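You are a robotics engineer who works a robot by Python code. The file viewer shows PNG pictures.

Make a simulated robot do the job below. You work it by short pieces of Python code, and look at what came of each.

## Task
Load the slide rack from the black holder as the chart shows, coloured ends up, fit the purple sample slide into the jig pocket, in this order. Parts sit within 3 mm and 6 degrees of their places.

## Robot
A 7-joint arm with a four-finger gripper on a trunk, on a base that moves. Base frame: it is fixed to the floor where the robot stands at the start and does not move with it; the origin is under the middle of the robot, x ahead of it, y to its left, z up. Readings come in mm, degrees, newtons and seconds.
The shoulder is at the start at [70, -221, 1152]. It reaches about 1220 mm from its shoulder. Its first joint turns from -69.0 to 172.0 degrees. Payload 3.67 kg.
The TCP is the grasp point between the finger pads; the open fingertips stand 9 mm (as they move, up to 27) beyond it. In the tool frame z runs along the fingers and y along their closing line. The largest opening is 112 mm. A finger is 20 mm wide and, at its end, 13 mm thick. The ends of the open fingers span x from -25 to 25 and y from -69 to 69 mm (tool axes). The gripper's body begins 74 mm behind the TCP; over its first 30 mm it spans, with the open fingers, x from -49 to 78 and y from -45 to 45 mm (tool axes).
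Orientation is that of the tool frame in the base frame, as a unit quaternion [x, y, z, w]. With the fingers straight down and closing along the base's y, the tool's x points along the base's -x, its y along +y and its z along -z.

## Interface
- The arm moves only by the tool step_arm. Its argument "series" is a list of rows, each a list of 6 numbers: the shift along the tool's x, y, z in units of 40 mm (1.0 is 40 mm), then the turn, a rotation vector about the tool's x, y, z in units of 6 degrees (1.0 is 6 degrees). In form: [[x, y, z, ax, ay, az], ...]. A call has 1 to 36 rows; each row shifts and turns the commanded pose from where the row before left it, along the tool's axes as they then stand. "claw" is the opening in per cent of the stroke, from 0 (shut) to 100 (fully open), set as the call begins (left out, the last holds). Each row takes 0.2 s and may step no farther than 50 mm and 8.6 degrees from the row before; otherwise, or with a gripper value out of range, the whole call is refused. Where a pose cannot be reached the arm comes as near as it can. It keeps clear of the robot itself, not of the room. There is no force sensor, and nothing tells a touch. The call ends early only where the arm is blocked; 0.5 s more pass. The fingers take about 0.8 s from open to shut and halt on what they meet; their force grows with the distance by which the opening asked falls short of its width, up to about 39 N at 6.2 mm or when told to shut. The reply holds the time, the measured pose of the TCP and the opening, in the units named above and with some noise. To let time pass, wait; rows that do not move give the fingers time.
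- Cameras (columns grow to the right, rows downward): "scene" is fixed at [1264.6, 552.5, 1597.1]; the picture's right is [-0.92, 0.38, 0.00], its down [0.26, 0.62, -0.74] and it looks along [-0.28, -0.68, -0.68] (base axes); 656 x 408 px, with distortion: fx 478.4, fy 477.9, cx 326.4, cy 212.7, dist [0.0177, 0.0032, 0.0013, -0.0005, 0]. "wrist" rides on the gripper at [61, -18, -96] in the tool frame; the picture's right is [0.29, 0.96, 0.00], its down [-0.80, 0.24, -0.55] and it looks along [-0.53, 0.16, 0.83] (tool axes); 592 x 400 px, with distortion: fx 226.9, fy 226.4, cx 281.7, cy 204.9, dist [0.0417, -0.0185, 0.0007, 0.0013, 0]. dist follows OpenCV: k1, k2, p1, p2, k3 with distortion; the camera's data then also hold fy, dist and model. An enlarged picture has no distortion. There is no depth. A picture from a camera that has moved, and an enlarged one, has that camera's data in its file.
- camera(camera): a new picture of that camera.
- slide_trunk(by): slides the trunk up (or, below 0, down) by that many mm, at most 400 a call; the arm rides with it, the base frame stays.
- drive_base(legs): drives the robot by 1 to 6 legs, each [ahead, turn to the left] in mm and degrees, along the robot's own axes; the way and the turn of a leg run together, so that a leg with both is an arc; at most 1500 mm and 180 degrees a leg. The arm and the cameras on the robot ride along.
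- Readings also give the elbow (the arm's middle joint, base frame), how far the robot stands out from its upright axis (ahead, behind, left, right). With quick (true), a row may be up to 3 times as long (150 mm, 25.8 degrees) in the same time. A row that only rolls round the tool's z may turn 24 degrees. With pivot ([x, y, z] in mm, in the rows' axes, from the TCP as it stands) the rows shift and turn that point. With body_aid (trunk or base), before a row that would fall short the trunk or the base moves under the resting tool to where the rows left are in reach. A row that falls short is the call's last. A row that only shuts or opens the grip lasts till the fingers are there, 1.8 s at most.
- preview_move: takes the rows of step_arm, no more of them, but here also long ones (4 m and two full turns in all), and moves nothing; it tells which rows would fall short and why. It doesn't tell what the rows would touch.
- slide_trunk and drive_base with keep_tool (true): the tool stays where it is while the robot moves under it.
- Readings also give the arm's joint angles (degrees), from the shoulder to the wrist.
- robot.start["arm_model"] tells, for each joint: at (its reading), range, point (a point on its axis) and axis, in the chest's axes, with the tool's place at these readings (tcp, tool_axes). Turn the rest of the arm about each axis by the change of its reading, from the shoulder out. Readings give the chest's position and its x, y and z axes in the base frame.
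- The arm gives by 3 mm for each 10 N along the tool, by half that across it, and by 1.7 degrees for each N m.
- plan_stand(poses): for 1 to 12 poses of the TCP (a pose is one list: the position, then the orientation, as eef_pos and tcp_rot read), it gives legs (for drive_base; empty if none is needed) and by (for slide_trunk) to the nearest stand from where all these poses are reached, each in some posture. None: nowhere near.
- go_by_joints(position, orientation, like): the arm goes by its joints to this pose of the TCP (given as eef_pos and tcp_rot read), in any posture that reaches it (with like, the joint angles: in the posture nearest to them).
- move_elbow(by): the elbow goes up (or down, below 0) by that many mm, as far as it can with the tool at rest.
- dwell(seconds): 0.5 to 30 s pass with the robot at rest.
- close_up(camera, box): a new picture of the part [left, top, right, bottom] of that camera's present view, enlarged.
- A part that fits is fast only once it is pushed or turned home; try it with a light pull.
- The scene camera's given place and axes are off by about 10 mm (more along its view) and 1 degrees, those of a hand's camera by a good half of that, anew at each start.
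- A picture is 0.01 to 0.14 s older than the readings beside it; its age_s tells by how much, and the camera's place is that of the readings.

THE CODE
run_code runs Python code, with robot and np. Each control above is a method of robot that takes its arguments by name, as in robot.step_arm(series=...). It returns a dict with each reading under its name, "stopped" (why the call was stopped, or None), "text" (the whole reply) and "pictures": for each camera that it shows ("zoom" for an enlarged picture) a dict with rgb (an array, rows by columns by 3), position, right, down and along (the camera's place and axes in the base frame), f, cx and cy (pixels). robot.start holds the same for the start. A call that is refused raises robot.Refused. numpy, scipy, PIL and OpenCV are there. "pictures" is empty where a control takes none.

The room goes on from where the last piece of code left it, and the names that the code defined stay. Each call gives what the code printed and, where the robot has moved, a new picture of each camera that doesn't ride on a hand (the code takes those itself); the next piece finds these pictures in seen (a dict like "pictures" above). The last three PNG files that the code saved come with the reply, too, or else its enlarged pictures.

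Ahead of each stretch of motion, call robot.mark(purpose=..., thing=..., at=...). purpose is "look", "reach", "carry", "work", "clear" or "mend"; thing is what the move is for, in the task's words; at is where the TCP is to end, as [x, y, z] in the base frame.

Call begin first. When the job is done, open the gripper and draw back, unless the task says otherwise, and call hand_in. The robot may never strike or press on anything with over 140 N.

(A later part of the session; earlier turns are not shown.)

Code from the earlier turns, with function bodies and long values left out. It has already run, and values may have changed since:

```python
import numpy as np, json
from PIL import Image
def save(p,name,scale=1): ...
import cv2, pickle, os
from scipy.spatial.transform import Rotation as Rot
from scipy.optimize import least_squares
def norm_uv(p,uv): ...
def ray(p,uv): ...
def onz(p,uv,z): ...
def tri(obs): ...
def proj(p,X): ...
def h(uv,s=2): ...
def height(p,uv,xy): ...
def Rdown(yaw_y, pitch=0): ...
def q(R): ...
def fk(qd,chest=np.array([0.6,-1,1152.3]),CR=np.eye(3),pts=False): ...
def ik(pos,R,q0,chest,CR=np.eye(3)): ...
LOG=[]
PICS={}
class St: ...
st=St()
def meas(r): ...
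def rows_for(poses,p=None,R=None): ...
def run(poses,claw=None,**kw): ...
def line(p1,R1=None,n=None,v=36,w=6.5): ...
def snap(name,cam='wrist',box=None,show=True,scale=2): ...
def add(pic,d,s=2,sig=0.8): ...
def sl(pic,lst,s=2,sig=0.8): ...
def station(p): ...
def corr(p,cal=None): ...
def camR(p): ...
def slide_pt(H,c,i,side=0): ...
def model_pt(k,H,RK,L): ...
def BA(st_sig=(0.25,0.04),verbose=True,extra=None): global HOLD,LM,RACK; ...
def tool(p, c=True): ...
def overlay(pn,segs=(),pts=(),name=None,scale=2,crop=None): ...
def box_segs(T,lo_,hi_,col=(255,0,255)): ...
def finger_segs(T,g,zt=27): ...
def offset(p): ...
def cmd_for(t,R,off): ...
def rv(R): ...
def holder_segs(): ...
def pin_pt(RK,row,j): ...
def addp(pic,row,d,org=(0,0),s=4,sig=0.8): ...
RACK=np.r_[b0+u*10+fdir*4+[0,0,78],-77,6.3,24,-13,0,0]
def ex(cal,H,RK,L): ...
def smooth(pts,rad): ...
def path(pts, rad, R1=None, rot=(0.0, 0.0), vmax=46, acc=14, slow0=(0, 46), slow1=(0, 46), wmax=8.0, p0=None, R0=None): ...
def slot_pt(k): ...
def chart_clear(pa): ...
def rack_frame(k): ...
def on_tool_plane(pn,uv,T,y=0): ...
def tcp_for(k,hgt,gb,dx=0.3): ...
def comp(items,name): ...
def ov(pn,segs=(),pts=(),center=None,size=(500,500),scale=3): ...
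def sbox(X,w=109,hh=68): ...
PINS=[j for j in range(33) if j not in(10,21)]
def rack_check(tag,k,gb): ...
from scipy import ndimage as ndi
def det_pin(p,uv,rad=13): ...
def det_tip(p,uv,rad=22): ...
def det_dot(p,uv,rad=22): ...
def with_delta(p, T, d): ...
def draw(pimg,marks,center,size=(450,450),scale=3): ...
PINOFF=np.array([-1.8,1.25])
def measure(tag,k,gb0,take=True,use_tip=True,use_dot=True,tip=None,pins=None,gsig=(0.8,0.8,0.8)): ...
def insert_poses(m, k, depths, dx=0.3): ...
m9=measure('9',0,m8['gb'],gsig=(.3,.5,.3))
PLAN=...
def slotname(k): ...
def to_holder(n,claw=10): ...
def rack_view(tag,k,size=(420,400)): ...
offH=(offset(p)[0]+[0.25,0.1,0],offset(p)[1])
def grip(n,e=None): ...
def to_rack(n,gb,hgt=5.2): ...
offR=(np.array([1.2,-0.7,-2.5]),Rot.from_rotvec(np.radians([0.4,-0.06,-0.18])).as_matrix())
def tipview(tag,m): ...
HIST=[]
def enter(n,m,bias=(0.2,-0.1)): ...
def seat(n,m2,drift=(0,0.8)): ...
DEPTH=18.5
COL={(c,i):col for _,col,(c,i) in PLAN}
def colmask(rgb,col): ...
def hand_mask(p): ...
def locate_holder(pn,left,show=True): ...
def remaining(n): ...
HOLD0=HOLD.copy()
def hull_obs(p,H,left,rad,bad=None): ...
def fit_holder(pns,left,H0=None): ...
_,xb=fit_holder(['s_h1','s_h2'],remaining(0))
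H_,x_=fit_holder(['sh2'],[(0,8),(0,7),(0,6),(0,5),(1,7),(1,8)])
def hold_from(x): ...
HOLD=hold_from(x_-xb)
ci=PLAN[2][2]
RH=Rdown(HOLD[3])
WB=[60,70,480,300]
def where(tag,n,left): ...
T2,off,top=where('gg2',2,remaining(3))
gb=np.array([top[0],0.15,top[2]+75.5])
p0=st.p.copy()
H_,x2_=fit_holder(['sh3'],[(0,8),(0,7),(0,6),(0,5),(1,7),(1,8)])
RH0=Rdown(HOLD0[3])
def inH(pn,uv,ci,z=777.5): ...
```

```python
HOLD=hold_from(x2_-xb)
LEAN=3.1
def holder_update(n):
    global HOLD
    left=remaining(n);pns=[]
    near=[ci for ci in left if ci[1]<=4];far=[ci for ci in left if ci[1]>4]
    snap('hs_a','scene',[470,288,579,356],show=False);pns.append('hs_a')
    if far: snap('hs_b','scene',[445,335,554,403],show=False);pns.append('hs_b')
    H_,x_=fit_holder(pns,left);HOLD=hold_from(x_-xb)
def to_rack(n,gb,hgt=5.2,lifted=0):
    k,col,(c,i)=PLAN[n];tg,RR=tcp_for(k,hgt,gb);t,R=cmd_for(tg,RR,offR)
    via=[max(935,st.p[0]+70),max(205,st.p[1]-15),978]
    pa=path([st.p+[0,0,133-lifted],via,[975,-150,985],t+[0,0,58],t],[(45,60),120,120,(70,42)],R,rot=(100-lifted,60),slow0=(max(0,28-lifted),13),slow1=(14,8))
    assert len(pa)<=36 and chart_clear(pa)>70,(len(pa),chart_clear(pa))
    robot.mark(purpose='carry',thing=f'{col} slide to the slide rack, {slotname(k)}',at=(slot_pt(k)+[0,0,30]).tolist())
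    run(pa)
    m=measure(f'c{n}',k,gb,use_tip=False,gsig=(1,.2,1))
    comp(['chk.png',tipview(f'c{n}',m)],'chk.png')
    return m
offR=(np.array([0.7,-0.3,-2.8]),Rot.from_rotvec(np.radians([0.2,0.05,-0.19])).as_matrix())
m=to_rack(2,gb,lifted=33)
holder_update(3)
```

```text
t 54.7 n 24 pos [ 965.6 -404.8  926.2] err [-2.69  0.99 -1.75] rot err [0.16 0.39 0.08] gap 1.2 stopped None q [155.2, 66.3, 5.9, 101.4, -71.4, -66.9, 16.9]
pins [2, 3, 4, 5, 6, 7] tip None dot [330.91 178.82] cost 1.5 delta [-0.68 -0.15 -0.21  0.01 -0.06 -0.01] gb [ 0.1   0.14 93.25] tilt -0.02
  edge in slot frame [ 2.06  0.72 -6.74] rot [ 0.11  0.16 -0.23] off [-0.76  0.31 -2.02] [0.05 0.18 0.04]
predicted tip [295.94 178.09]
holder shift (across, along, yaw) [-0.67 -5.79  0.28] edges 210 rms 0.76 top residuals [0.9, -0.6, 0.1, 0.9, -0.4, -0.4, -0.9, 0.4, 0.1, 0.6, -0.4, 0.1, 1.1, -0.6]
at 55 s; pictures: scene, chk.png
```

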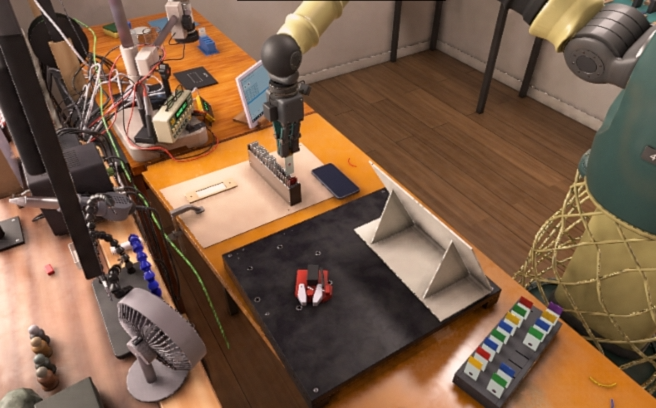

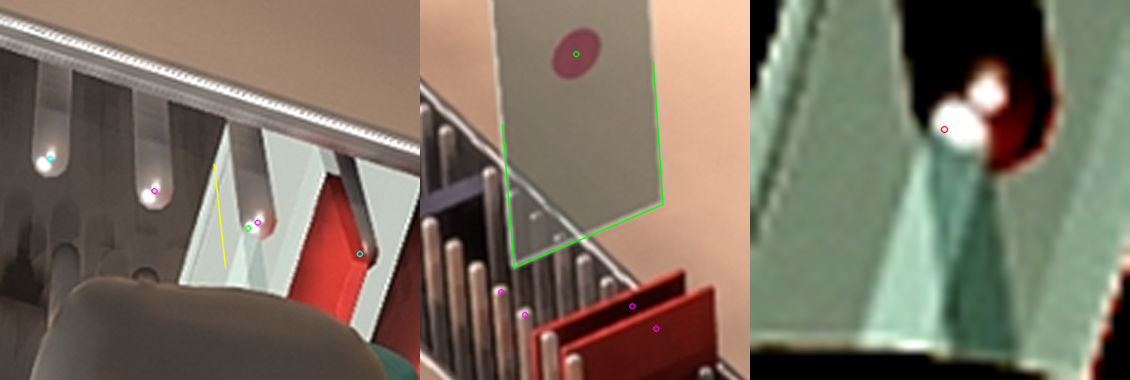

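```python
def locate_rack(pn,js):
    pw=corr(PICS[pn]);T=tool(PICS[pn],False);po=[]
    for row in (1,):
        for j in js:
            if j not in PINS: continue
            uv=proj(pw,pin_pt(RACK,row,j))[0];sc=pw['f']/1383*200/np.linalg.norm(pin_pt(RACK,row,j)-pw['position']);d=det_pin(pw,uv+PINOFF*sc,12)
            if d is not None: po.append((row,j,d-PINOFF*sc,d-uv))
    if len(po)<2: return T,0
    med=np.median([o[3] for o in po],axis=0);po=[o for o in po if np.linalg.norm(o[3]-med)<3]
    f=lambda x: np.concatenate([x/[1,1,1,.12,.12,.12]]+[(proj(with_delta(pw,T,x)[0],pin_pt(RACK,o[0],o[1]))[0]-o[2])/0.8 for o in po])
    return with_delta(pw,T,least_squares(f,np.zeros(6)).x)[1],len(po)
for pn,k,g in (('w10',0,m9['gb']),('d1',1,np.array([-.34,.2,92.3]))):
    T,n_=locate_rack(pn,range(k+4,k+10));S,RR=rack_frame(k);print(pn,n_,RR.T@(T[0]+T[1]@g-S),T[0]-PICS[pn]['cmd'][0])
def seat(n,m2,drift=(0.3,0.5)):
    k,col,_=PLAN[n];S,RR=rack_frame(k);e=m2['e'];p0=st.p.copy()
    assert abs(e[2]-20)<2 and abs(e[0])<2 and abs(e[1])<1.8 and m2['cost']<12,(e,m2['cost'])
    dz=(m2['T'][0][2]-27)-(RACK[2]+1.15+1.6)
    sh=RR@np.array([-0.7*(e[0]-0.2)-drift[0],-0.8*e[1]-drift[1],0])
    run([(p0+sh*min(1,1.3*u)+[0,0,-dz*u],st.R) for u in (0.15,0.42,0.7,0.9,1)])
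    p=snap(f'd{n}','wrist',[200,90,340,200],show=False);T,np_=locate_rack(f'd{n}',range(k+4,k+10));e3=RR.T@(T[0]+T[1]@m2['gb']-S)
    print('seated: edge',e3,'pins',np_,'tips above pins',T[0][2]-27-RACK[2]-1.15,'off',T[0]-st.p);HIST.append((n,'d',e3,T[0]-st.p))
    assert abs(T[0][2]-27-RACK[2]-1.15-1.6)<3.5
    robot.mark(purpose='clear',thing=f'{col} slide in the slide rack',at=(T[0]+[0,0,60]).tolist())
    run([(st.p,st.R)],claw=11)
def to_holder(n,claw=11):
    k,col,(c,i)=PLAN[n];RH=Rdown(HOLD[3]);P=slide_pt(HOLD,c,i)+[0,0,DEPTH]+RH@[0,LEAN,0];t,R=cmd_for(P,RH,offH);t1=t-RH@[0,LEAN-1.0,0]
    up=st.p+[0,0,70];via=[max(935,t[0]+70),max(205,t[1]-15),950]
    pa=path([up,[975,-150,965],via,t1+[0,0,85],t1+[0,0,6],t],[(40,90),120,120,(90,50),2],R,rot=(40,70),slow1=(18,10))
    assert len(pa)<=36 and chart_clear(pa)>70,(len(pa),chart_clear(pa))
    robot.mark(purpose='reach',thing=f'{col} slide in the black holder',at=P.tolist())
    r=run(pa,claw=claw)
    T2,off,top=where(f'g{n}',n,remaining(n));HIST.append((n,'g',top,off[0]))
    return top,off
m2=enter(2,m)
seat(2,m2)
offH=(np.array([-0.3,0.1,0.8]),Rot.from_rotvec(np.radians([0.08,0.18,-0.1])).as_matrix());DEPTH=18
top,off=to_holder(3)
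comp(['hold.png',rack_view('2',2,(400,400))],'chk.png');os.remove('hold.png')
```

```text
w10 6 [ 0.61  1.42 62.4 ] [-0.23  0.32 -2.57]
d1 5 [ 0.59 -1.25 62.81] [ 0.28 -0.61 -3.88]
t 56.9 n 6 pos [ 968.5 -406.1  900.5] err [-1.78  0.09 -0.71] rot err [0.16 0.39 0.08] gap 1.2 stopped None q [151.7, 66.7, 6.9, 100.8, -72.3, -64.7, 16.9]
pins [4, 5, 6, 7] tip None dot [326.86 229.6 ] cost 4.6 delta [-1.51 -0.61 -0.4   0.04 -0.09 -0.02] gb [ 0.15  0.13 93.2 ] tilt -0.04
  edge in slot frame [-0.25 -1.71 20.08] rot [ 0.04  0.22 -0.24] off [ 0.18 -1.24 -2.14] [0.11 0.25 0.05]
t 58.4 n 5 pos [ 969.9 -406.5  855.7] err [-0.18 -1.15 -2.14] rot err [0.16 0.39 0.08] gap 1.2 stopped None q [146.0, 66.5, 8.1, 100.3, -73.5, -60.4, 17.5]
seated: edge [-1.33 -0.47 63.59] pins 5 tips above pins 1.4655985544741044 off [ 1.01 -0.57 -2.28]
t 58.9 n 1 pos [ 968.9 -404.3  855.5] err [-1.18  1.05 -2.34] rot err [0.16 0.39 0.08] gap 12.2 stopped None q [146.2, 66.6, 8.0, 100.4, -73.6, -60.4, 17.5]
t 64.2 n 24 pos [828.4 254.4 845.5] err [-1.57 -0.37  1.48] rot err [-0.14  0.05  0.18] gap 12.2 stopped None q [129.3, -4.3, 28.0, 104.6, -36.7, -32.8, 136.7]
g3 edges 39 rms 0.92 delta [ 0.3  -1.43 -0.95  0.01  0.   -0.05] off [-0.99 -0.01 -0.11] [-0.17  0.13  0.21]
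   slot top in tool frame [-0.07 -2.41 17.09] rot [ 0.05 -0.25 -0.31]
at 64 s; pictures: scene, chk.png
```

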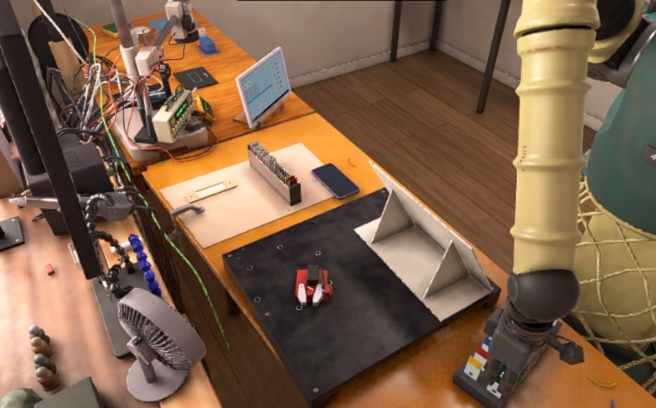

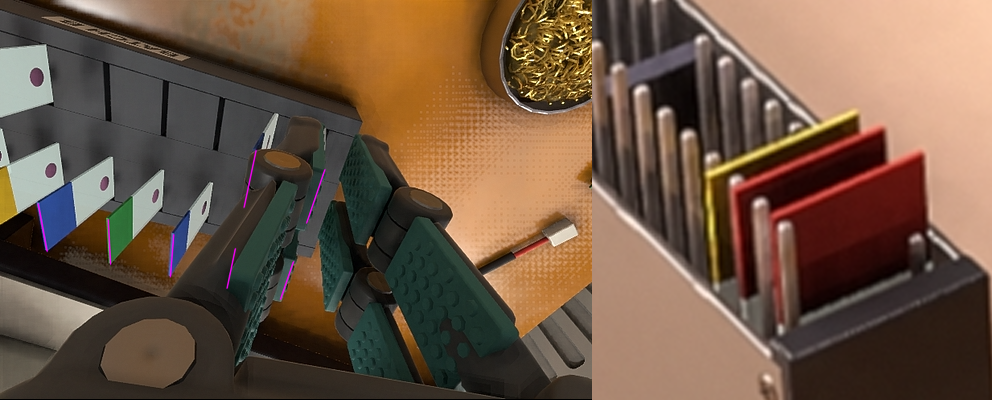

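```python
def grip(n,top):
    k,col,ci=PLAN[n];RH=Rdown(HOLD[3]);dy=top[1]+LEAN
    assert abs(dy)<3 and abs(top[0])<2.5 and 15<top[2]<21,top
    if abs(dy)>1.4: run([(st.p+RH@[0,0.75*dy,0],st.R)])
    r=run([(st.p,st.R)],claw=0)
    assert 0.5<r['finger_gap']<3
    return np.array([top[0],0.15,top[2]+75.2])
OFFE=np.array([0.25,-0.8,-2.7])
def enter(n,m,w=0.3):
    k=PLAN[n][0];S,RR=rack_frame(k);e=m['e'];p0=st.p.copy()
    assert abs(e[0])<4 and abs(e[1])<3 and -9<e[2]<-2 and m['cost']<12 and m['npins']>=2 and m['dot'] is not None,e
    ep=e+(1-w)*RR.T@(OFFE-m['off'][0])      # where the edge is expected once the arm moves on
    sh=RR@np.array([0.1-ep[0],-ep[1],0]);print('expected',ep,'shift',RR.T@sh)
    first=min(e[2]+1.5,-2.5)
    run([(p0+sh+[0,0,-(d-ep[2])],st.R) for d in (first,0.5,6,12,17,20)])
    m2=measure(f'e{n}',k,m['gb'],use_tip=False,gsig=(.3,.2,.3))
    HIST.append((n,'c',m['e'],m['off'][0]));HIST.append((n,'e',m2['e'],m2['off'][0]))
    return m2
OFFD=np.array([0.35,-0.3,-2.9])
def seat(n,m2,w=0.3):
    k,col,_=PLAN[n];S,RR=rack_frame(k);e=m2['e'];p0=st.p.copy()
    assert abs(e[2]-20)<2.2 and abs(e[0])<2.2 and abs(e[1])<2 and m2['cost']<12,(e,m2['cost'])
    d=(1-w)*(OFFD-m2['off'][0]);ep=e+RR.T@d
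    dz=(m2['T'][0][2]+d[2]-27)-(RACK[2]+1.15+1.7)
    sh=RR@np.array([0.1-ep[0],-ep[1],0])
    run([(p0+sh*min(1,1.3*u)+[0,0,-dz*u],st.R) for u in (0.15,0.42,0.7,0.9,1)])
    p=snap(f'd{n}','wrist',[200,90,340,200],show=False);T,np_=locate_rack(f'd{n}',range(k+4,k+10));e3=RR.T@(T[0]+T[1]@m2['gb']-S)
    print('seated: edge',e3,'pins',np_,'tips above pins',T[0][2]-27-RACK[2]-1.15,'off',T[0]-st.p);HIST.append((n,'d',e3,T[0]-st.p))
    assert abs(T[0][2]-27-RACK[2]-1.15-1.7)<3.5
    robot.mark(purpose='clear',thing=f'{col} slide in the slide rack',at=(T[0]+[0,0,60]).tolist())
    run([(st.p,st.R)],claw=11)
offR=(np.array([0.3,-0.7,-2.6]),Rot.from_rotvec(np.radians([0.15,0.12,-0.1])).as_matrix())
gb=grip(3,top)
m=to_rack(3,gb)
holder_update(4)
```

```text
t 65.3 n 1 pos [828.  254.3 845.3] err [-1.97 -0.47  1.28] rot err [ 0.05 -0.07  0.18] gap 1.1 stopped None q [129.4, -4.4, 28.0, 104.7, -36.7, -32.6, 136.7]
t 71.0 n 26 pos [ 969.7 -413.4  924.8] err [-0.4  -1.76 -1.23] rot err [-0.08  0.1   0.17] gap 1.1 stopped None q [154.2, 68.7, 8.4, 100.6, -73.8, -68.8, 16.8]
pins [4, 5, 6, 7, 8] tip None dot [321.68 183.98] cost 1.5 delta [ 0.02  0.5   0.5  -0.03  0.01 -0.01] gb [-0.55  0.16 93.16] tilt 0.04
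  edge in slot frame [-1.27 -1.48 -4.33] rot [ 0.2   0.   -0.23] off [ 1.61 -1.6  -2.6 ] [-0.05  0.08  0.13]
predicted tip [294.68 183.06]
holder shift (across, along, yaw) [-0.83 -5.83  0.19] edges 197 rms 0.76 top residuals [-0.6, 0.1, 1.1, -0.6, -0.4, -0.9, 0.4, 0.1, 0.6, -0.4, 0.1, 1.1, -0.9]
at 71 s; pictures: scene, chk.png
```

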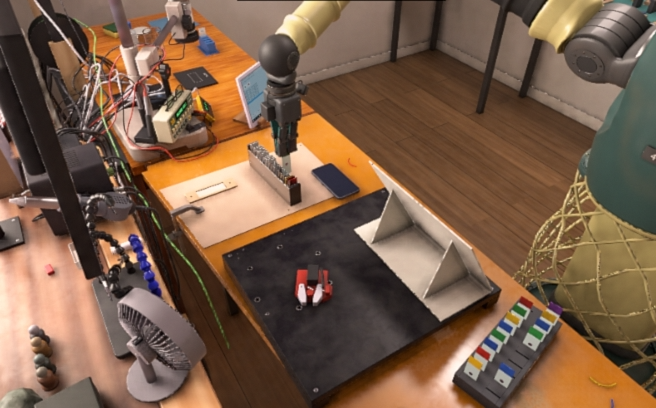

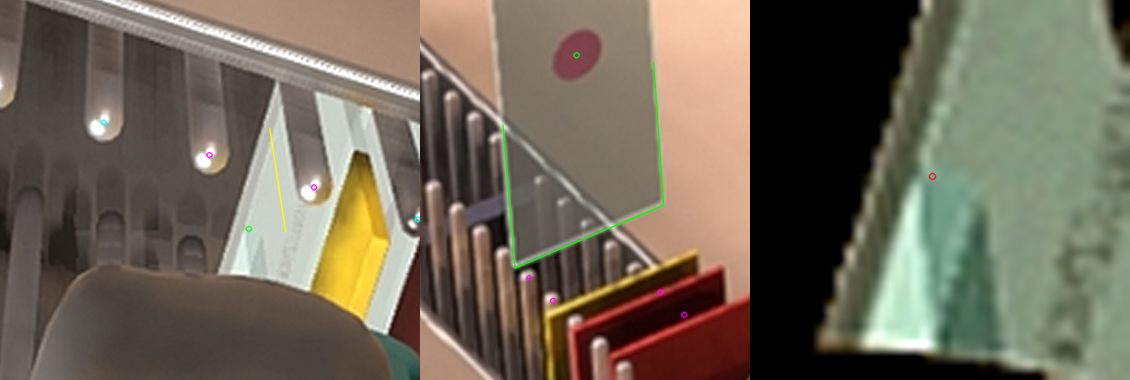

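```python
m['e'][1]+=0.2
m2=enter(3,m,w=0.5)
seat(3,m2,w=0.5)
offH=(np.array([-0.5,0.1,0.5]),Rot.from_rotvec(np.radians([0.0,0.16,0.0])).as_matrix())
top,off=to_holder(4)
comp(['hold.png',rack_view('3',3,(400,400))],'chk.png');os.remove('hold.png')
```

```text
expected [-0.69 -0.74 -4.28] shift [0.79 0.74 0.  ]
t 73.2 n 6 pos [ 967.9 -411.8  901.5] err [-1.27 -0.72 -0.25] rot err [0.04 0.11 0.17] gap 1.1 stopped None q [152.1, 68.5, 8.1, 100.8, -74.2, -66.3, 17.2]
pins [5, 6, 7, 8] tip None dot [329.03 229.51] cost 1.1 delta [-0.48 -0.11 -0.18 -0.01 -0.02  0.01] gb [-0.76  0.11 93.07] tilt 0.21
  edge in slot frame [-0.25  0.24 18.73] rot [ 0.3  -0.02 -0.22] off [ 0.89 -0.54 -1.47] [-0.14  0.03  0.12]
t 74.5 n 5 pos [ 967.4 -412.1  856.3] err [-1.76 -0.59 -1.68] rot err [0.04 0.11 0.17] gap 1.1 stopped None q [146.9, 68.3, 8.8, 100.3, -75.2, -62.0, 17.5]
seated: edge [ 0.38 -0.4  62.92] pins 5 tips above pins 1.9983256842286665 off [ 0.45 -1.07 -1.89]
t 75.1 n 1 pos [ 967.4 -410.5  858.3] err [-1.76  1.01  0.32] rot err [0.04 0.11 0.17] gap 12.0 stopped None q [146.9, 68.3, 8.8, 100.4, -75.1, -62.0, 17.6]
t 81.1 n 24 pos [804.7 243.8 844.2] err [-1.55 -0.8  -0.12] rot err [-0.03 -0.09 -0.04] gap 12.0 stopped None q [130.3, -3.4, 29.0, 108.4, -40.8, -31.3, 141.8]
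g4 edges 55 rms 0.7 delta [ 1.23  0.47  0.62 -0.02  0.11 -0.16] off [-0.63 -0.74 -0.55] [ 0.03  0.01 -0.01]
   slot top in tool frame [ 0.73 -2.7  16.94] rot [-0.15 -0.03  0.01]
at 81 s; pictures: scene, chk.png
```

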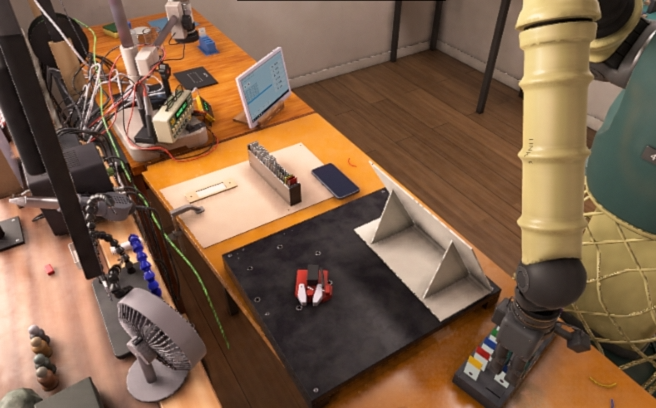

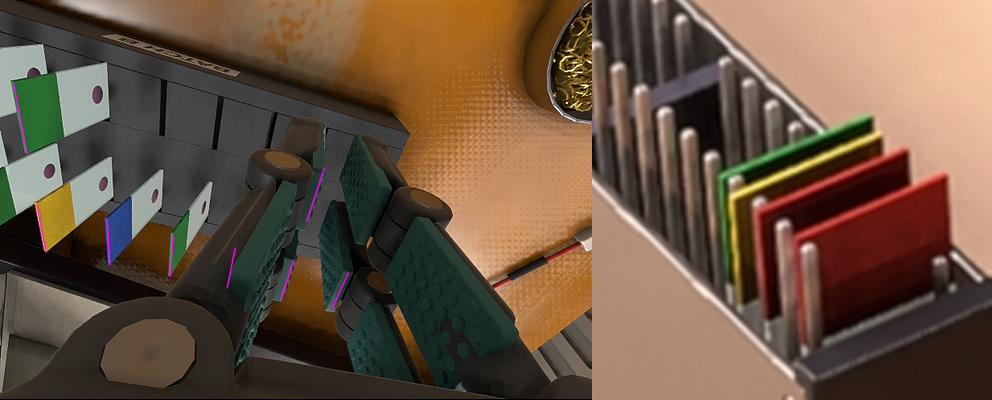

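```python
offR=(np.array([0.5,-0.75,-2.3]),Rot.from_rotvec(np.radians([0.05,0.1,-0.02])).as_matrix())
OFFE=np.array([0.45,-0.8,-2.4]);OFFD=np.array([0.4,-0.55,-2.6])
gb=grip(4,top)
m=to_rack(4,gb)
holder_update(5)
```

```text
t 81.7 n 1 pos [805.  243.8 843.9] err [-1.25 -0.8  -0.42] rot err [-0.03 -0.09 -0.04] gap 1.5 stopped None q [130.3, -3.4, 29.0, 108.4, -40.8, -31.3, 141.8]
t 87.4 n 26 pos [ 970.4 -418.2  924.6] err [-1.67 -0.54 -0.99] rot err [0.15 0.23 0.02] gap 1.5 stopped None q [153.4, 70.6, 10.8, 99.9, -75.0, -70.9, 16.7]
pins [4, 5, 6, 7, 8, 9] tip None dot [324.26 183.2 ] cost 2.4 delta [ 0.99  0.12  0.33 -0.02  0.08  0.01] gb [ 0.44  0.14 92.02] tilt 0.03
  edge in slot frame [-1.1   0.4  -5.83] rot [-0.02  0.06 -0.03] off [ 1.6  -0.12 -1.8 ] [0.06 0.17 0.01]
predicted tip [297.06 178.09]
holder shift (across, along, yaw) [-0.79 -5.89  0.2 ] edges 184 rms 0.75 top residuals [0.1, 1.1, -0.4, -0.4, -0.9, 0.4, 0.1, 0.9, -0.6, 0.1, 1.1, -1.1]
at 87 s; pictures: scene, chk.png
```

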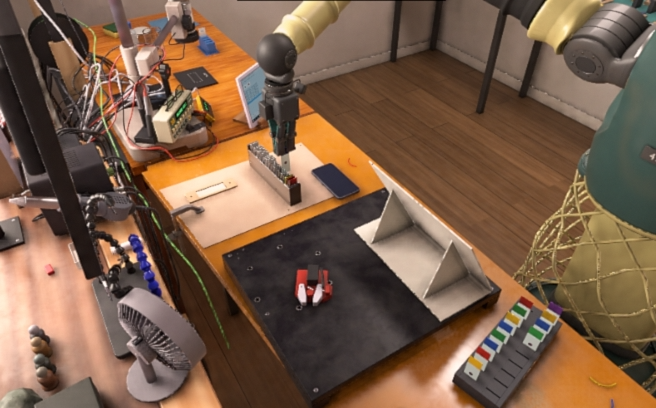

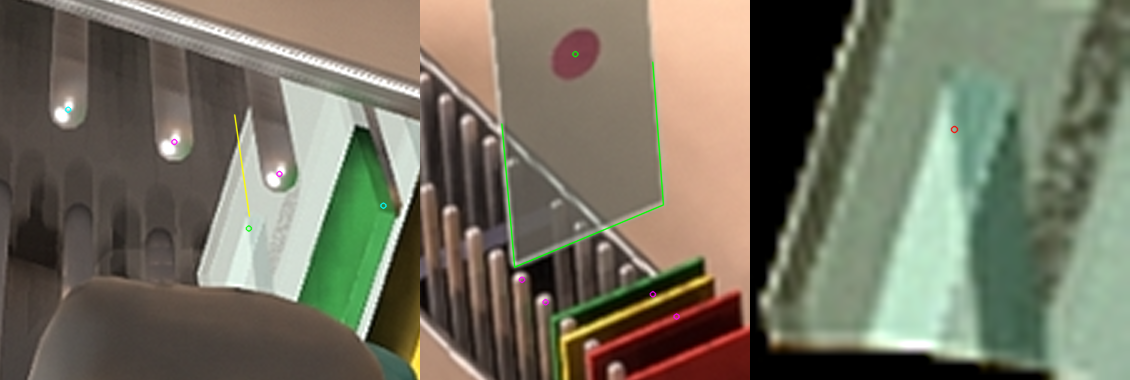

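```python
def det_tip(p,uv,rad=11,dbg=False):
    a=p['rgb'].astype(float);cy=ndi.gaussian_filter((a[...,1]+a[...,2])/2-a[...,0],0.6);lum=ndi.gaussian_filter(a[...,1],0.6)
    best=None;ys=np.arange(1,14)
    L=np.c_[-3.6-0.33*ys,ys];Rr=np.c_[3.9+0.17*ys,ys+0.5];Tp=np.c_[np.arange(-2.5,3),0.28*np.arange(-2.5,3)]
    def smp(im,P): return ndi.map_coordinates(im,[P[:,1],P[:,0]],order=1)
    for dy in np.arange(-rad,rad+.1,.5):
        for dx in np.arange(-rad*.7,rad*.7+.1,.5):
            c=uv+[dx,dy];sc=0
            for P,nv,wt in ((L,np.array([1.3,0]),1),(Rr,np.array([-1.3,0]),1),(Tp,np.array([0,1.3]),1)):
                Q=P+c;Q=Q[Q[:,1]<198]
                if len(Q)<3: sc=-1e9;break
                sc+=wt*np.mean(np.clip(smp(cy,Q+nv)-smp(cy,Q-nv),-6,8)+np.clip(np.abs(smp(lum,Q+nv)-smp(lum,Q-nv)),0,14)*0.35)
            if best is None or sc>best[0]: best=(sc,c)
    if dbg: print(best)
    return best[1] if best[0]>9 else None
for tag,truth in (('7',(296.1,181.2)),('c1',(295.5,184.5)),('c2',(297.1,178.2)),('c3',(296.3,183.2)),('c4',(299.7,172.7))):
    print(tag,truth,end=' ');det_tip(PICS['w'+tag],np.array([296.,180]),dbg=True)
```

```text
7 (296.1, 181.2) (np.float64(38.7), array([294.8, 180. ]))
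c1 (295.5, 184.5) (np.float64(27.21945452102252), array([295.8, 184.5]))
c2 (297.1, 178.2) (np.float64(31.73673948600829), array([296.8, 180. ]))
c3 (296.3, 183.2) (np.float64(29.020500780893112), array([295.8, 182.5]))
c4 (299.7, 172.7) (np.float64(25.53829954170328), array([299.3, 172.5]))
at 87 s; pictures: none, as the robot has not moved
```

```python
m=measure('c4',4,gb,take=False,gsig=(1,.5,1))
def to_rack(n,gb,hgt=5.2,lifted=0):
    k,col,(c,i)=PLAN[n];tg,RR=tcp_for(k,hgt,gb);t,R=cmd_for(tg,RR,offR)
    via=[max(935,st.p[0]+70),max(205,st.p[1]-15),978]
    pa=path([st.p+[0,0,133-lifted],via,[975,-150,985],t+[0,0,58],t],[(45,60),120,120,(70,42)],R,rot=(100-lifted,60),slow0=(max(0,28-lifted),13),slow1=(14,8))
    assert len(pa)<=36 and chart_clear(pa)>70,(len(pa),chart_clear(pa))
    robot.mark(purpose='carry',thing=f'{col} slide to the slide rack, {slotname(k)}',at=(slot_pt(k)+[0,0,30]).tolist())
    run(pa)
    m=measure(f'c{n}',k,gb,gsig=(1,.5,1))
    comp(['chk.png',tipview(f'c{n}',m)],'chk.png')
    return m
def finish(n,m,w=0.4):
    m2=enter(n,m,w);seat(n,m2,w)
    top,off=to_holder(n+1)
    comp(['hold.png',rack_view(str(n),PLAN[n][0],(400,400))],'chk.png');os.remove('hold.png')
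    return top
top=finish(4,m)
```

```text
pins [4, 5, 6, 7, 8, 9] tip [299.53 172.69] dot [324.26 183.2 ] cost 5.4 delta [ 0.84 -0.    0.33 -0.07  0.15  0.04] gb [ 1.12  0.22 92.18] tilt 0.60
  edge in slot frame [-0.46  0.45 -5.67] rot [-0.08  0.14 -0.01] off [ 1.78 -0.21 -1.8 ] [ 0.1   0.25 -0.01]
expected [ 0.39  0.27 -5.31] shift [-0.29 -0.27  0.  ]
t 89.0 n 6 pos [ 971.5 -416.9  899. ] err [-0.91  0.96 -1.28] rot err [0.15 0.23 0.02] gap 1.5 stopped None q [150.9, 70.4, 10.5, 99.8, -75.4, -68.1, 16.8]
pins [5, 6, 7, 8, 9] tip None dot [330.39 232.36] cost 1.9 delta [-0.55  0.57 -0.22 -0.05 -0.03  0.04] gb [ 1.07  0.21 92.16] tilt 0.04
  edge in slot frame [ 0.07  0.3  20.38] rot [-0.1  -0.01 -0.03] off [ 0.68 -0.35 -2.56] [0.15 0.11 0.01]
t 90.5 n 5 pos [ 972.1 -419.3  855.9] err [-0.52 -1.26 -2.48] rot err [0.15 0.23 0.02] gap 1.5 stopped None q [145.5, 70.1, 11.3, 99.2, -76.2, -63.8, 16.9]
seated: edge [-0.16 -0.84 63.28] pins 5 tips above pins 0.7252180452509038 off [ 0.9  -1.19 -3.56]
t 91.9 n 1 pos [ 972.3 -419.   856. ] err [-0.32 -0.96 -2.38] rot err [0.27 0.24 0.02] gap 12.0 stopped None q [145.5, 70.0, 11.3, 99.1, -76.1, -63.7, 16.8]
t 97.1 n 24 pos [796.4 191.8 844.7] err [-3.2  -0.42  0.38] rot err [ 0.13 -0.06  0.27] gap 12.0 stopped None q [131.4, 1.3, 27.6, 114.2, -47.6, -29.3, 144.8]
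g5 edges 56 rms 0.88 delta [ 0.8  -0.58 -0.58  0.11  0.03  0.01] off [-2.31 -0.44  0.09] [-0.04  0.11  0.27]
   slot top in tool frame [-0.16 -1.23 17.59] rot [-0.03 -0.06 -0.27]
at 97 s; pictures: scene, chk.png
```

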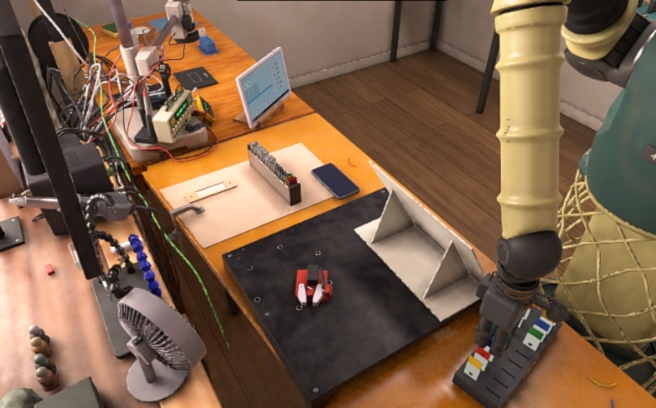

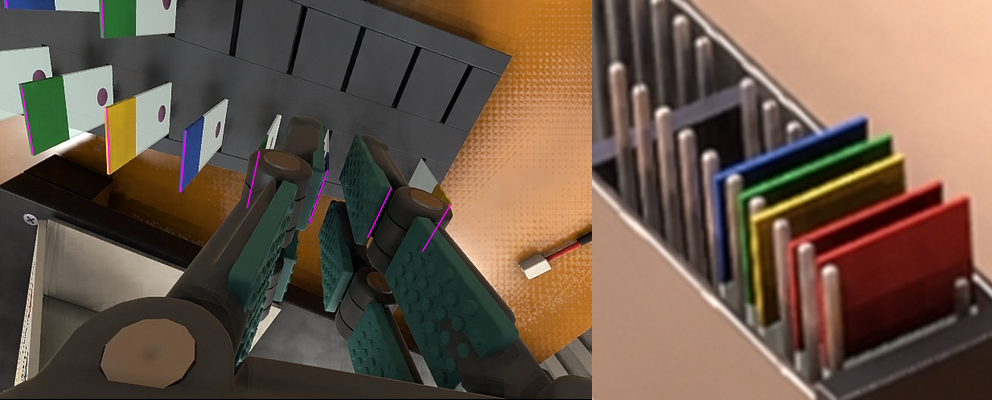

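```python
print([ (L['r']['elbow']) for L in LOG if L['r']['eef_pos'][1]<-300 and L['r']['eef_pos'][2]>915])
def seat(n,m2,w=0.3,margin=2.0):
    k,col,_=PLAN[n];S,RR=rack_frame(k);e=m2['e'];p0=st.p.copy()
    assert abs(e[2]-20)<2.2 and abs(e[0])<2.2 and abs(e[1])<2 and m2['cost']<12,(e,m2['cost'])
    d=(1-w)*(OFFD-m2['off'][0]);ep=e+RR.T@d
    dz=(m2['T'][0][2]+d[2]-27)-(RACK[2]+1.15+margin)
    sh=RR@np.array([0.1-ep[0],-ep[1],0])
    run([(p0+sh*min(1,1.3*u)+[0,0,-dz*u],st.R) for u in (0.15,0.42,0.7,0.9,1)])
    p=snap(f'd{n}','wrist',[200,90,340,200],show=False);T,np_=locate_rack(f'd{n}',range(k+4,k+10));e3=RR.T@(T[0]+T[1]@m2['gb']-S)
    print('seated: edge',e3,'pins',np_,'tips above pins',T[0][2]-27-RACK[2]-1.15,'off',T[0]-st.p);HIST.append((n,'d',e3,T[0]-st.p))
    assert abs(T[0][2]-27-RACK[2]-1.15-margin)<3.5
    robot.mark(purpose='clear',thing=f'{col} slide in the slide rack',at=(T[0]+[0,0,60]).tolist())
    run([(st.p,st.R)],claw=11)
OFFE=np.array([0.55,-0.7,-2.4]);OFFD=np.array([0.5,-0.7,-2.8]);offR=(np.array([0.6,-0.7,-2.3]),offR[1])
offH=(np.array([-1.0,-0.2,0.2]),Rot.from_rotvec(np.radians([0.0,0.12,0.1])).as_matrix())
gb=grip(5,top)
m=to_rack(5,gb)
holder_update(6)
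```

```text
[[566.9, -569.7, 1370.5], [572.5, -572.5, 1358.2], [568.0, -582.2, 1342.7], [561.6, -593.6, 1329.9], [559.4, -601.2, 1311.4], [555.6, -613.0, 1295.4]]
t 97.9 n 1 pos [799.3 192.5 844. ] err [-1.59 -0.25 -0.32] rot err [ 0.13 -0.06  0.27] gap 12.0 stopped None q [131.3, 1.3, 27.6, 114.0, -47.6, -29.3, 144.7]
t 98.7 n 1 pos [799.5 192.2 843.8] err [-1.39 -0.55 -0.52] rot err [0.19 0.03 0.27] gap 1.2 stopped None q [131.3, 1.4, 27.6, 114.0, -47.6, -29.3, 144.6]
t 104.4 n 26 pos [ 973.2 -423.   924.4] err [ 0.72  1.16 -1.83] rot err [0.16 0.11 0.36] gap 1.2 stopped None q [153.1, 72.2, 12.7, 99.9, -76.7, -72.7, 16.8]
pins [5, 6, 7, 8, 9] tip [297.86 177.97] dot [325.62 183.  ] cost 2.6 delta [-0.69 -0.26 -0.1  -0.03  0.01  0.02] gb [ 0.33  0.26 92.49] tilt 0.41
  edge in slot frame [-0.27  1.02 -5.92] rot [ 0.19 -0.1  -0.28] off [ 1.22  0.68 -1.88] [-0.11 -0.04  0.26]
predicted tip [297.49 178.17]
holder shift (across, along, yaw) [-0.8  -5.89  0.21] edges 157 rms 0.82 top residuals [1.1, -0.4, -0.9, -0.6, 0.6, 0.1, 0.9, -0.4, 0.1, 1.1, 0.6]
at 104 s; pictures: scene, chk.png
```

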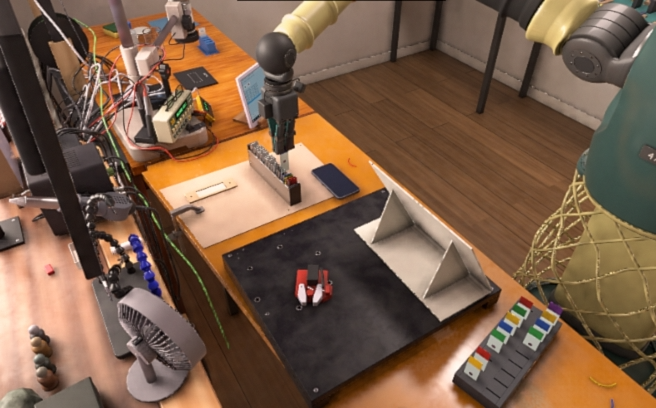

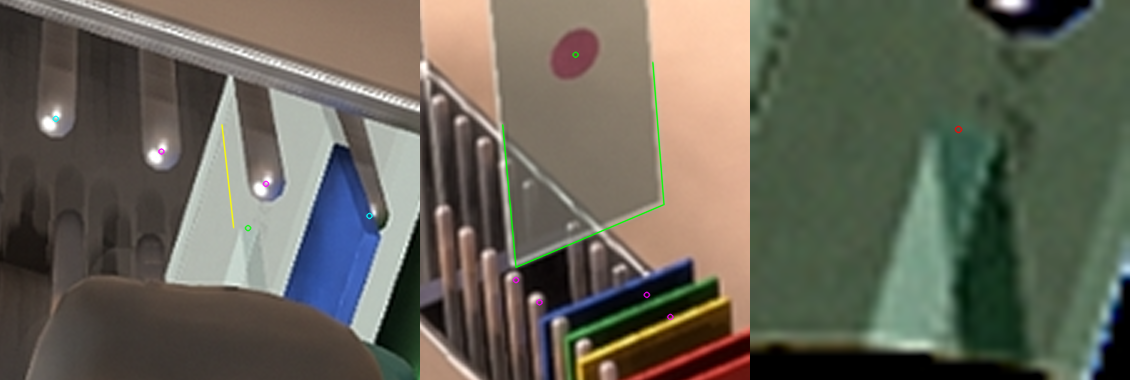

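```python
def cycle(n,m,w=0.4):
    top=finish(n,m,w);a=Image.open('chk.png').copy()
    gb=grip(n+1,top);m=to_rack(n+1,gb);b=Image.open('chk.png').copy()
    holder_update(n+2)
    a=a.crop((592,20,992,400));comp([a,b.crop((0,0,750,380))],'chk.png')
    print('elbow',st.r['elbow'])
    return m
m=cycle(5,m)
```

```text
expected [ 0.3   0.3  -5.61] shift [-0.2 -0.3  0. ]
t 106.7 n 6 pos [ 972.5 -424.1  900. ] err [-0.24  0.3  -0.62] rot err [-0.06  0.09  0.25] gap 1.2 stopped None q [150.1, 72.7, 13.2, 99.6, -77.5, -70.4, 16.7]
pins [7, 8, 9] tip None dot [331.02 232.03] cost 1.6 delta [-0.11 -0.45 -0.4   0.    0.01  0.01] gb [ 0.09  0.19 92.32] tilt 0.24
  edge in slot frame [ 0.    1.67 19.39] rot [ 0.07  0.01 -0.22] off [ 0.53  1.36 -1.75] [-0.02  0.1   0.2 ]
t 108.8 n 5 pos [ 972.9 -425.6  857.7] err [-0.12 -0.79 -0.77] rot err [0.04 0.21 0.25] gap 1.2 stopped None q [145.2, 71.7, 12.9, 98.8, -77.6, -65.4, 16.5]
seated: edge [-0.73 -0.48 62.49] pins 5 tips above pins 1.6878801652671656 off [ 1.4  -0.15 -2.69]
t 109.5 n 1 pos [ 973.5 -425.1  857.9] err [ 0.48 -0.29 -0.57] rot err [0.28 0.13 0.25] gap 12.0 stopped None q [144.7, 72.3, 13.9, 98.7, -78.0, -66.0, 16.6]
t 114.9 n 25 pos [775.4 182.  844.9] err [-0.67 -0.64  0.28] rot err [0.16 0.15 0.1 ] gap 12.0 stopped None q [132.3, 2.0, 28.2, 117.4, -50.2, -28.3, 148.4]
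g6 edges 77 rms 0.73 delta [ 0.78 -1.17 -1.66  0.04  0.01 -0.05] off [-0.42 -0.06  0.67] [0.25 0.38 0.09]
   slot top in tool frame [-0.02 -3.64 18.48] rot [0.14 0.33 0.01]
t 115.5 n 1 pos [775.6 181.7 844.7] err [-0.47 -0.94  0.08] rot err [ 0.13 -0.1   0.2 ] gap 1.3 stopped None q [132.6, 1.4, 27.9, 117.5, -50.4, -27.9, 148.8]
t 121.8 n 26 pos [ 973.8 -433.4  925.5] err [-0.2  -3.03 -1.62] rot err [ 0.19 -0.12  0.02] gap 1.3 stopped None q [152.5, 74.7, 15.1, 99.1, -78.4, -75.0, 16.2]
pins [6, 7, 8, 9, 11] tip [295.94 174.67] dot [324.61 180.13] cost 1.8 delta [-0.55  0.58 -0.32 -0.07 -0.02  0.  ] gb [ 0.52 -0.01 93.24] tilt 0.15
  edge in slot frame [ 0.69 -2.03 -5.08] rot [-0.15 -0.22 -0.06] off [ 0.85 -2.82 -2.85] [ 0.25 -0.08  0.04]
predicted tip [295.85 174.79]
holder shift (across, along, yaw) [-0.94 -5.94  0.17] edges 143 rms 0.8 top residuals [-0.1, -0.6, -0.4, 0.6, 0.4, 0.9, -0.4, 0.4, 1.4, -0.6]
elbow [546.2, -622.1, 1268.1]
at 122 s; pictures: scene, chk.png
```

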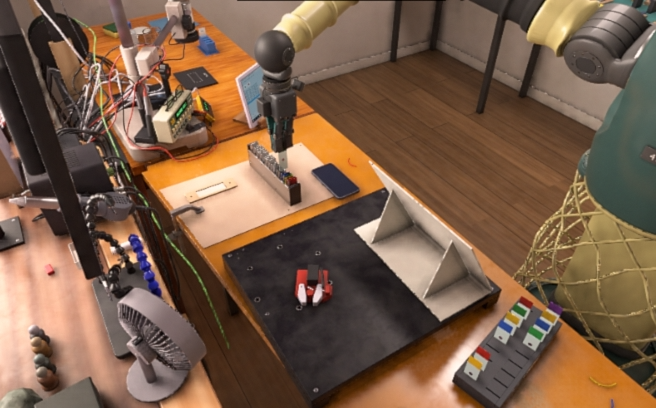

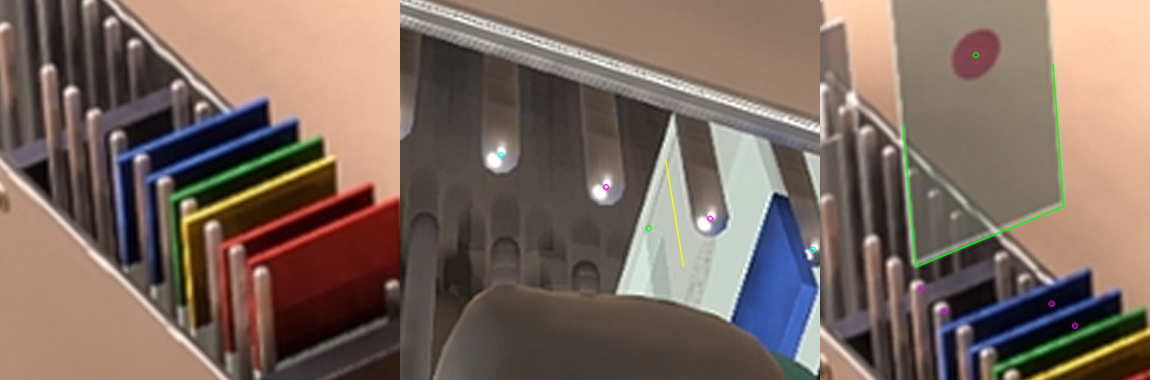

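```python
tv=tipview('c6',m)
def nose(n,m,w=0.6,tag='n'):
    k=PLAN[n][0];S,RR=rack_frame(k);e=m['e'];p0=st.p.copy()
    ep=e+(1-w)*RR.T@(OFFE-m['off'][0]);sh=RR@np.array([0.1-ep[0],-ep[1],0]);print('expected',ep,'shift',RR.T@sh)
    run([(p0+sh+[0,0,-(d-ep[2])],st.R) for d in (min(e[2]+1.5,-2.5),0,3)])
    m1=measure(f'{tag}{n}',k,m['gb'],gsig=(.4,.4,.3));HIST.append((n,'n',m1['e'],m1['off'][0]));return m1
def enter(n,m,w=0.3):
    k=PLAN[n][0];S,RR=rack_frame(k);e=m['e'];p0=st.p.copy()
    assert abs(e[0])<4 and abs(e[1])<3 and -9<e[2]<6 and m['cost']<12 and m['npins']>=2 and m['dot'] is not None,e
    ep=e+(1-w)*RR.T@(OFFE-m['off'][0])
    sh=RR@np.array([0.1-ep[0],-ep[1],0]);print('expected',ep,'shift',RR.T@sh)
    ds=(min(e[2]+1.5,-2.5),0.5,6,12,17,20) if e[2]<0 else (e[2]+3,11,16,20)
    run([(p0+sh+[0,0,-(d-ep[2])],st.R) for d in ds])
    m2=measure(f'e{n}',k,m['gb'],use_tip=False,gsig=(.3,.2,.3))
    HIST.append((n,'c',m['e'],m['off'][0]));HIST.append((n,'e',m2['e'],m2['off'][0]))
    return m2
m['e'][1]+=0.2
m1=nose(6,m)
comp([tv,'chk.png'],'chk.png')
```

```text
predicted tip [295.85 174.79]
expected [ 0.62 -0.98 -5.26] shift [-0.52  0.98  0.  ]
t 122.8 n 3 pos [ 974.1 -429.6  919.2] err [-0.2  -0.3   0.34] rot err [-0.17 -0.04  0.02] gap 1.3 stopped None q [151.3, 74.2, 15.1, 99.1, -78.4, -73.8, 16.4]
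pins [6, 7, 8, 9, 11] tip [297.15 175.29] dot [325.69 198.29] cost 6.3 delta [-0.53 -0.95 -1.02 -0.    0.02  0.01] gb [ 0.53  0.09 92.97] tilt 0.50
  edge in slot frame [-0.68  0.65  2.08] rot [ 0.21 -0.24 -0.  ] off [ 1.18 -0.5  -2.03] [-0.1  -0.18 -0.02]
at 123 s; pictures: scene, chk.png
```

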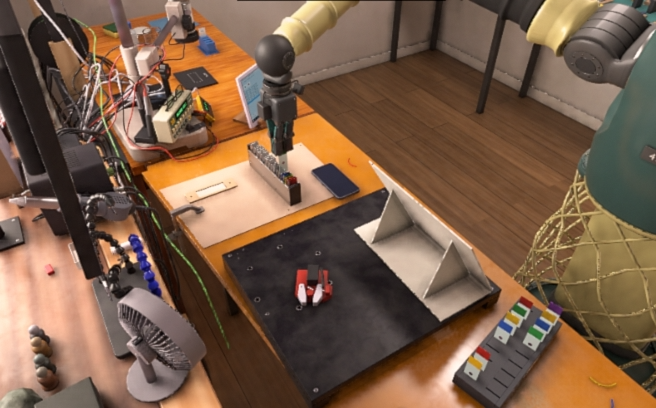

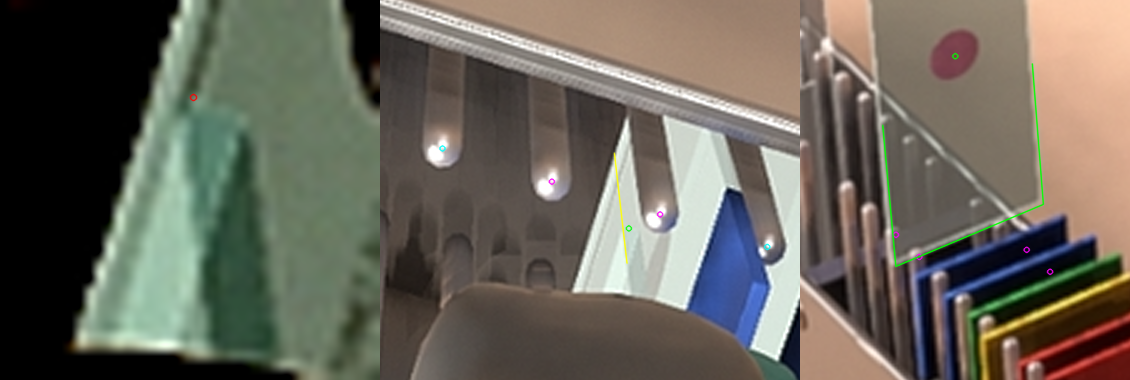

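```python
OFFE=np.array([0.7,-0.5,-2.3]);OFFD=np.array([0.7,-0.6,-2.8]);offR=(np.array([0.8,-0.6,-2.3]),offR[1])
m=cycle(6,m1,w=0.3)
```

```text
expected [-0.35  0.72  2.27] shift [ 0.45 -0.72  0.  ]
t 124.5 n 4 pos [ 973.4 -431.2  899.2] err [-0.62 -1.1  -1.93] rot err [-0.05 -0.03  0.02] gap 1.3 stopped None q [149.8, 74.2, 14.6, 99.1, -78.7, -71.8, 16.4]
pins [8, 9, 11] tip None dot [329.94 232.26] cost 2.6 delta [-0.68  0.63  0.03 -0.05 -0.02  0.01] gb [ 0.21  0.04 92.93] tilt 0.32
  edge in slot frame [ 0.09  0.12 20.43] rot [ 0.12 -0.23 -0.03] off [ 0.55 -0.54 -2.69] [-0.02 -0.15  0.01]
t 126.1 n 5 pos [ 974.  -430.2  858.2] err [ 0.07 -0.01 -0.66] rot err [-0.17 -0.04  0.02] gap 1.3 stopped None q [144.1, 73.7, 15.6, 98.6, -79.5, -67.2, 16.8]
seated: edge [-0.21  0.01 62.02] pins 5 tips above pins 2.7622983012374562 off [ 1.07 -0.51 -2.  ]
t 127.2 n 1 pos [ 971.7 -429.5  859.7] err [-2.23  0.69  0.84] rot err [-0.05 -0.03  0.02] gap 12.1 stopped None q [144.3, 73.8, 15.5, 98.6, -79.5, -67.3, 16.7]
t 133.0 n 24 pos [845.8 212.2 845.1] err [-2.39  0.15  0.48] rot err [0.22 0.25 0.24] gap 12.1 stopped None q [126.3, 5.6, 31.7, 106.5, -51.0, -37.2, 143.9]
g7 edges 19 rms 0.65 delta [ 1.41 -0.32 -0.28  0.01  0.01  0.  ] off [-2.16 -0.59 -1.52] [0.08 0.32 0.18]
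   slot top in tool frame [-0.12 -1.84 16.28] rot [ 0.15  0.15 -0.08]
t 133.6 n 1 pos [846.1 212.1 844.9] err [-2.09  0.05  0.28] rot err [0.22 0.25 0.24] gap 1.1 stopped None q [126.3, 5.6, 31.7, 106.5, -51.0, -37.2, 143.9]
t 139.4 n 26 pos [ 973.8 -438.4  925.4] err [-1.29 -1.66  0.47] rot err [ 0.05  0.1  -0.09] gap 1.1 stopped None q [151.9, 75.7, 16.7, 99.1, -79.4, -76.4, 16.4]
pins [7, 8, 9, 11, 12] tip [295.31 185.22] dot [326.32 178.82] cost 1.9 delta [ 0.    0.75 -0.09 -0.09  0.04  0.02] gb [-0.4   0.11 91.43] tilt 0.27
  edge in slot frame [ 0.98 -0.54 -6.61] rot [-0.09 -0.05 -0.06] off [-0.08 -1.46 -0.94] [0.15 0.07 0.04]
predicted tip [295.13 185.32]
holder shift (across, along, yaw) [-1.27 -6.45 -0.01] edges 130 rms 0.8 top residuals [-0.9, -0.6, 0.6, 0.4, 0.9, -0.4, 0.1, 1.4, -0.9]
elbow [546.2, -625.4, 1258.2]
at 139 s; pictures: scene, chk.png
```

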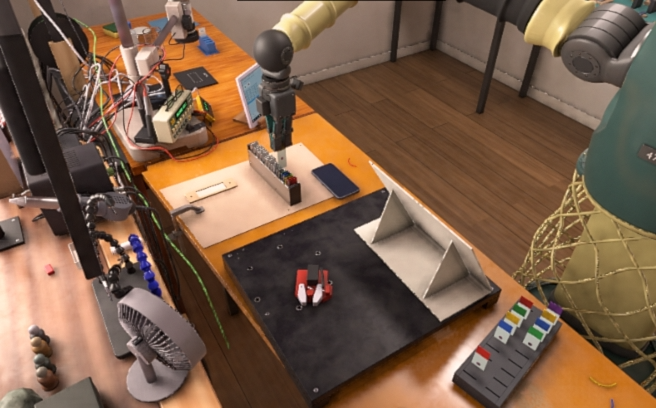

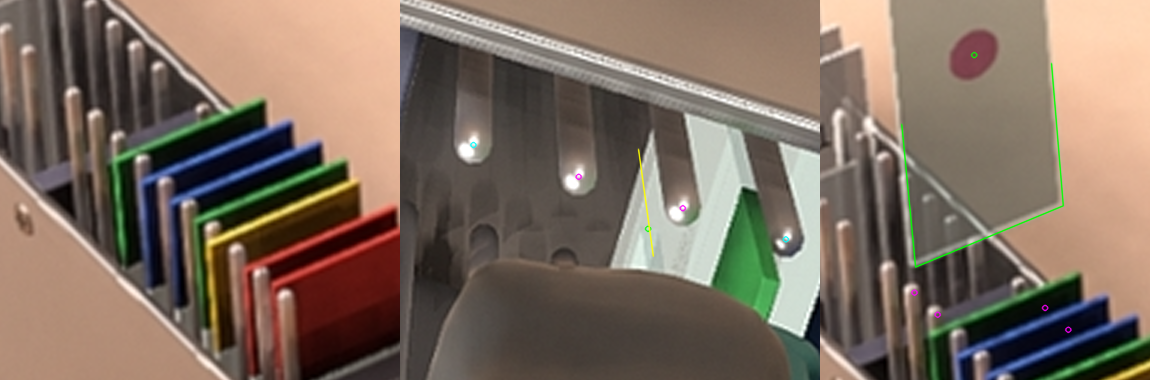

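```python
offH=(np.array([-1.4,-0.3,0.0]),Rot.from_rotvec(np.radians([0.08,0.2,0.12])).as_matrix());WB=[20,60,440,320]
m=cycle(7,m,w=0.3)
```

```text
expected [ 0.3  -0.   -5.66] shift [-0.2  0.   0. ]
t 140.9 n 6 pos [ 975.1 -437.9  898.2] err [-0.19 -1.2  -1.06] rot err [ 0.16  0.11 -0.09] gap 1.1 stopped None q [148.0, 75.8, 17.8, 98.5, -80.0, -73.6, 16.2]
pins [9, 11, 12] tip None dot [326.55 230.56] cost 0.8 delta [-0.21 -0.32 -0.12  0.01  0.    0.01] gb [-0.61  0.07 91.37] tilt 0.20
  edge in slot frame [-0.84 -0.9  19.77] rot [-0.02  0.07  0.01] off [ 1.54 -1.31 -1.72] [ 0.05  0.18 -0.03]
t 143.1 n 5 pos [ 973.9 -436.9  858.5] err [-0.86 -0.38 -0.07] rot err [ 0.16  0.11 -0.09] gap 1.1 stopped None q [143.6, 74.8, 16.9, 97.9, -79.9, -68.5, 16.0]
seated: edge [-0.13  1.37 60.4 ] pins 6 tips above pins 2.815617282942958 off [ 0.67  0.34 -1.66]
t 143.6 n 1 pos [ 975.7 -437.2  857.5] err [ 0.94 -0.68 -1.07] rot err [0.28 0.12 0.02] gap 11.6 stopped None q [143.7, 74.8, 16.9, 97.9, -79.9, -68.5, 16.0]
t 148.8 n 24 pos [822.1 202.5 846.2] err [-2.13  0.98  1.38] rot err [0.11 0.04 0.02] gap 11.6 stopped None q [127.3, 6.2, 32.3, 110.3, -54.9, -36.3, 148.9]
g8 edges 44 rms 0.73 delta [ 0.57 -0.42 -0.76  0.03  0.03 -0.03] off [-1.43  0.62 -0.6 ] [-0.01 -0.01 -0.01]
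   slot top in tool frame [-0.82 -3.46 17.39] rot [-0.16 -0.17  0.13]
t 150.0 n 1 pos [822.1 202.5 846.6] err [-2.13  0.98  1.78] rot err [ 0.21 -0.02  0.18] gap 1.2 stopped None q [127.4, 6.3, 32.2, 110.4, -54.9, -36.1, 148.9]
t 155.8 n 26 pos [ 974.4 -443.5  925.9] err [-1.38 -0.35 -0.14] rot err [0.05 0.1  0.02] gap 1.2 stopped None q [150.8, 76.9, 19.1, 98.8, -80.6, -77.9, 16.2]
pins [8, 9, 11, 12, 13] tip [295.45 183.62] dot [324.92 184.49] cost 6.2 delta [-0.6   0.75  0.21 -0.12  0.05  0.03] gb [-0.76  0.28 93.62] tilt 0.70
  edge in slot frame [ 0.07  0.59 -4.85] rot [ 0.01 -0.01 -0.13] off [ 0.97 -0.08 -1.63] [0.04 0.09 0.11]
predicted tip [294.93 183.93]
holder shift (across, along, yaw) [-1.53 -6.33 -0.11] edges 103 rms 0.76 top residuals [-0.9, 0.4, -0.2, 0.6, -0.6, -0.1, 1.1, 0.6]
elbow [545.7, -631.8, 1246.2]
at 156 s; pictures: scene, chk.png
```

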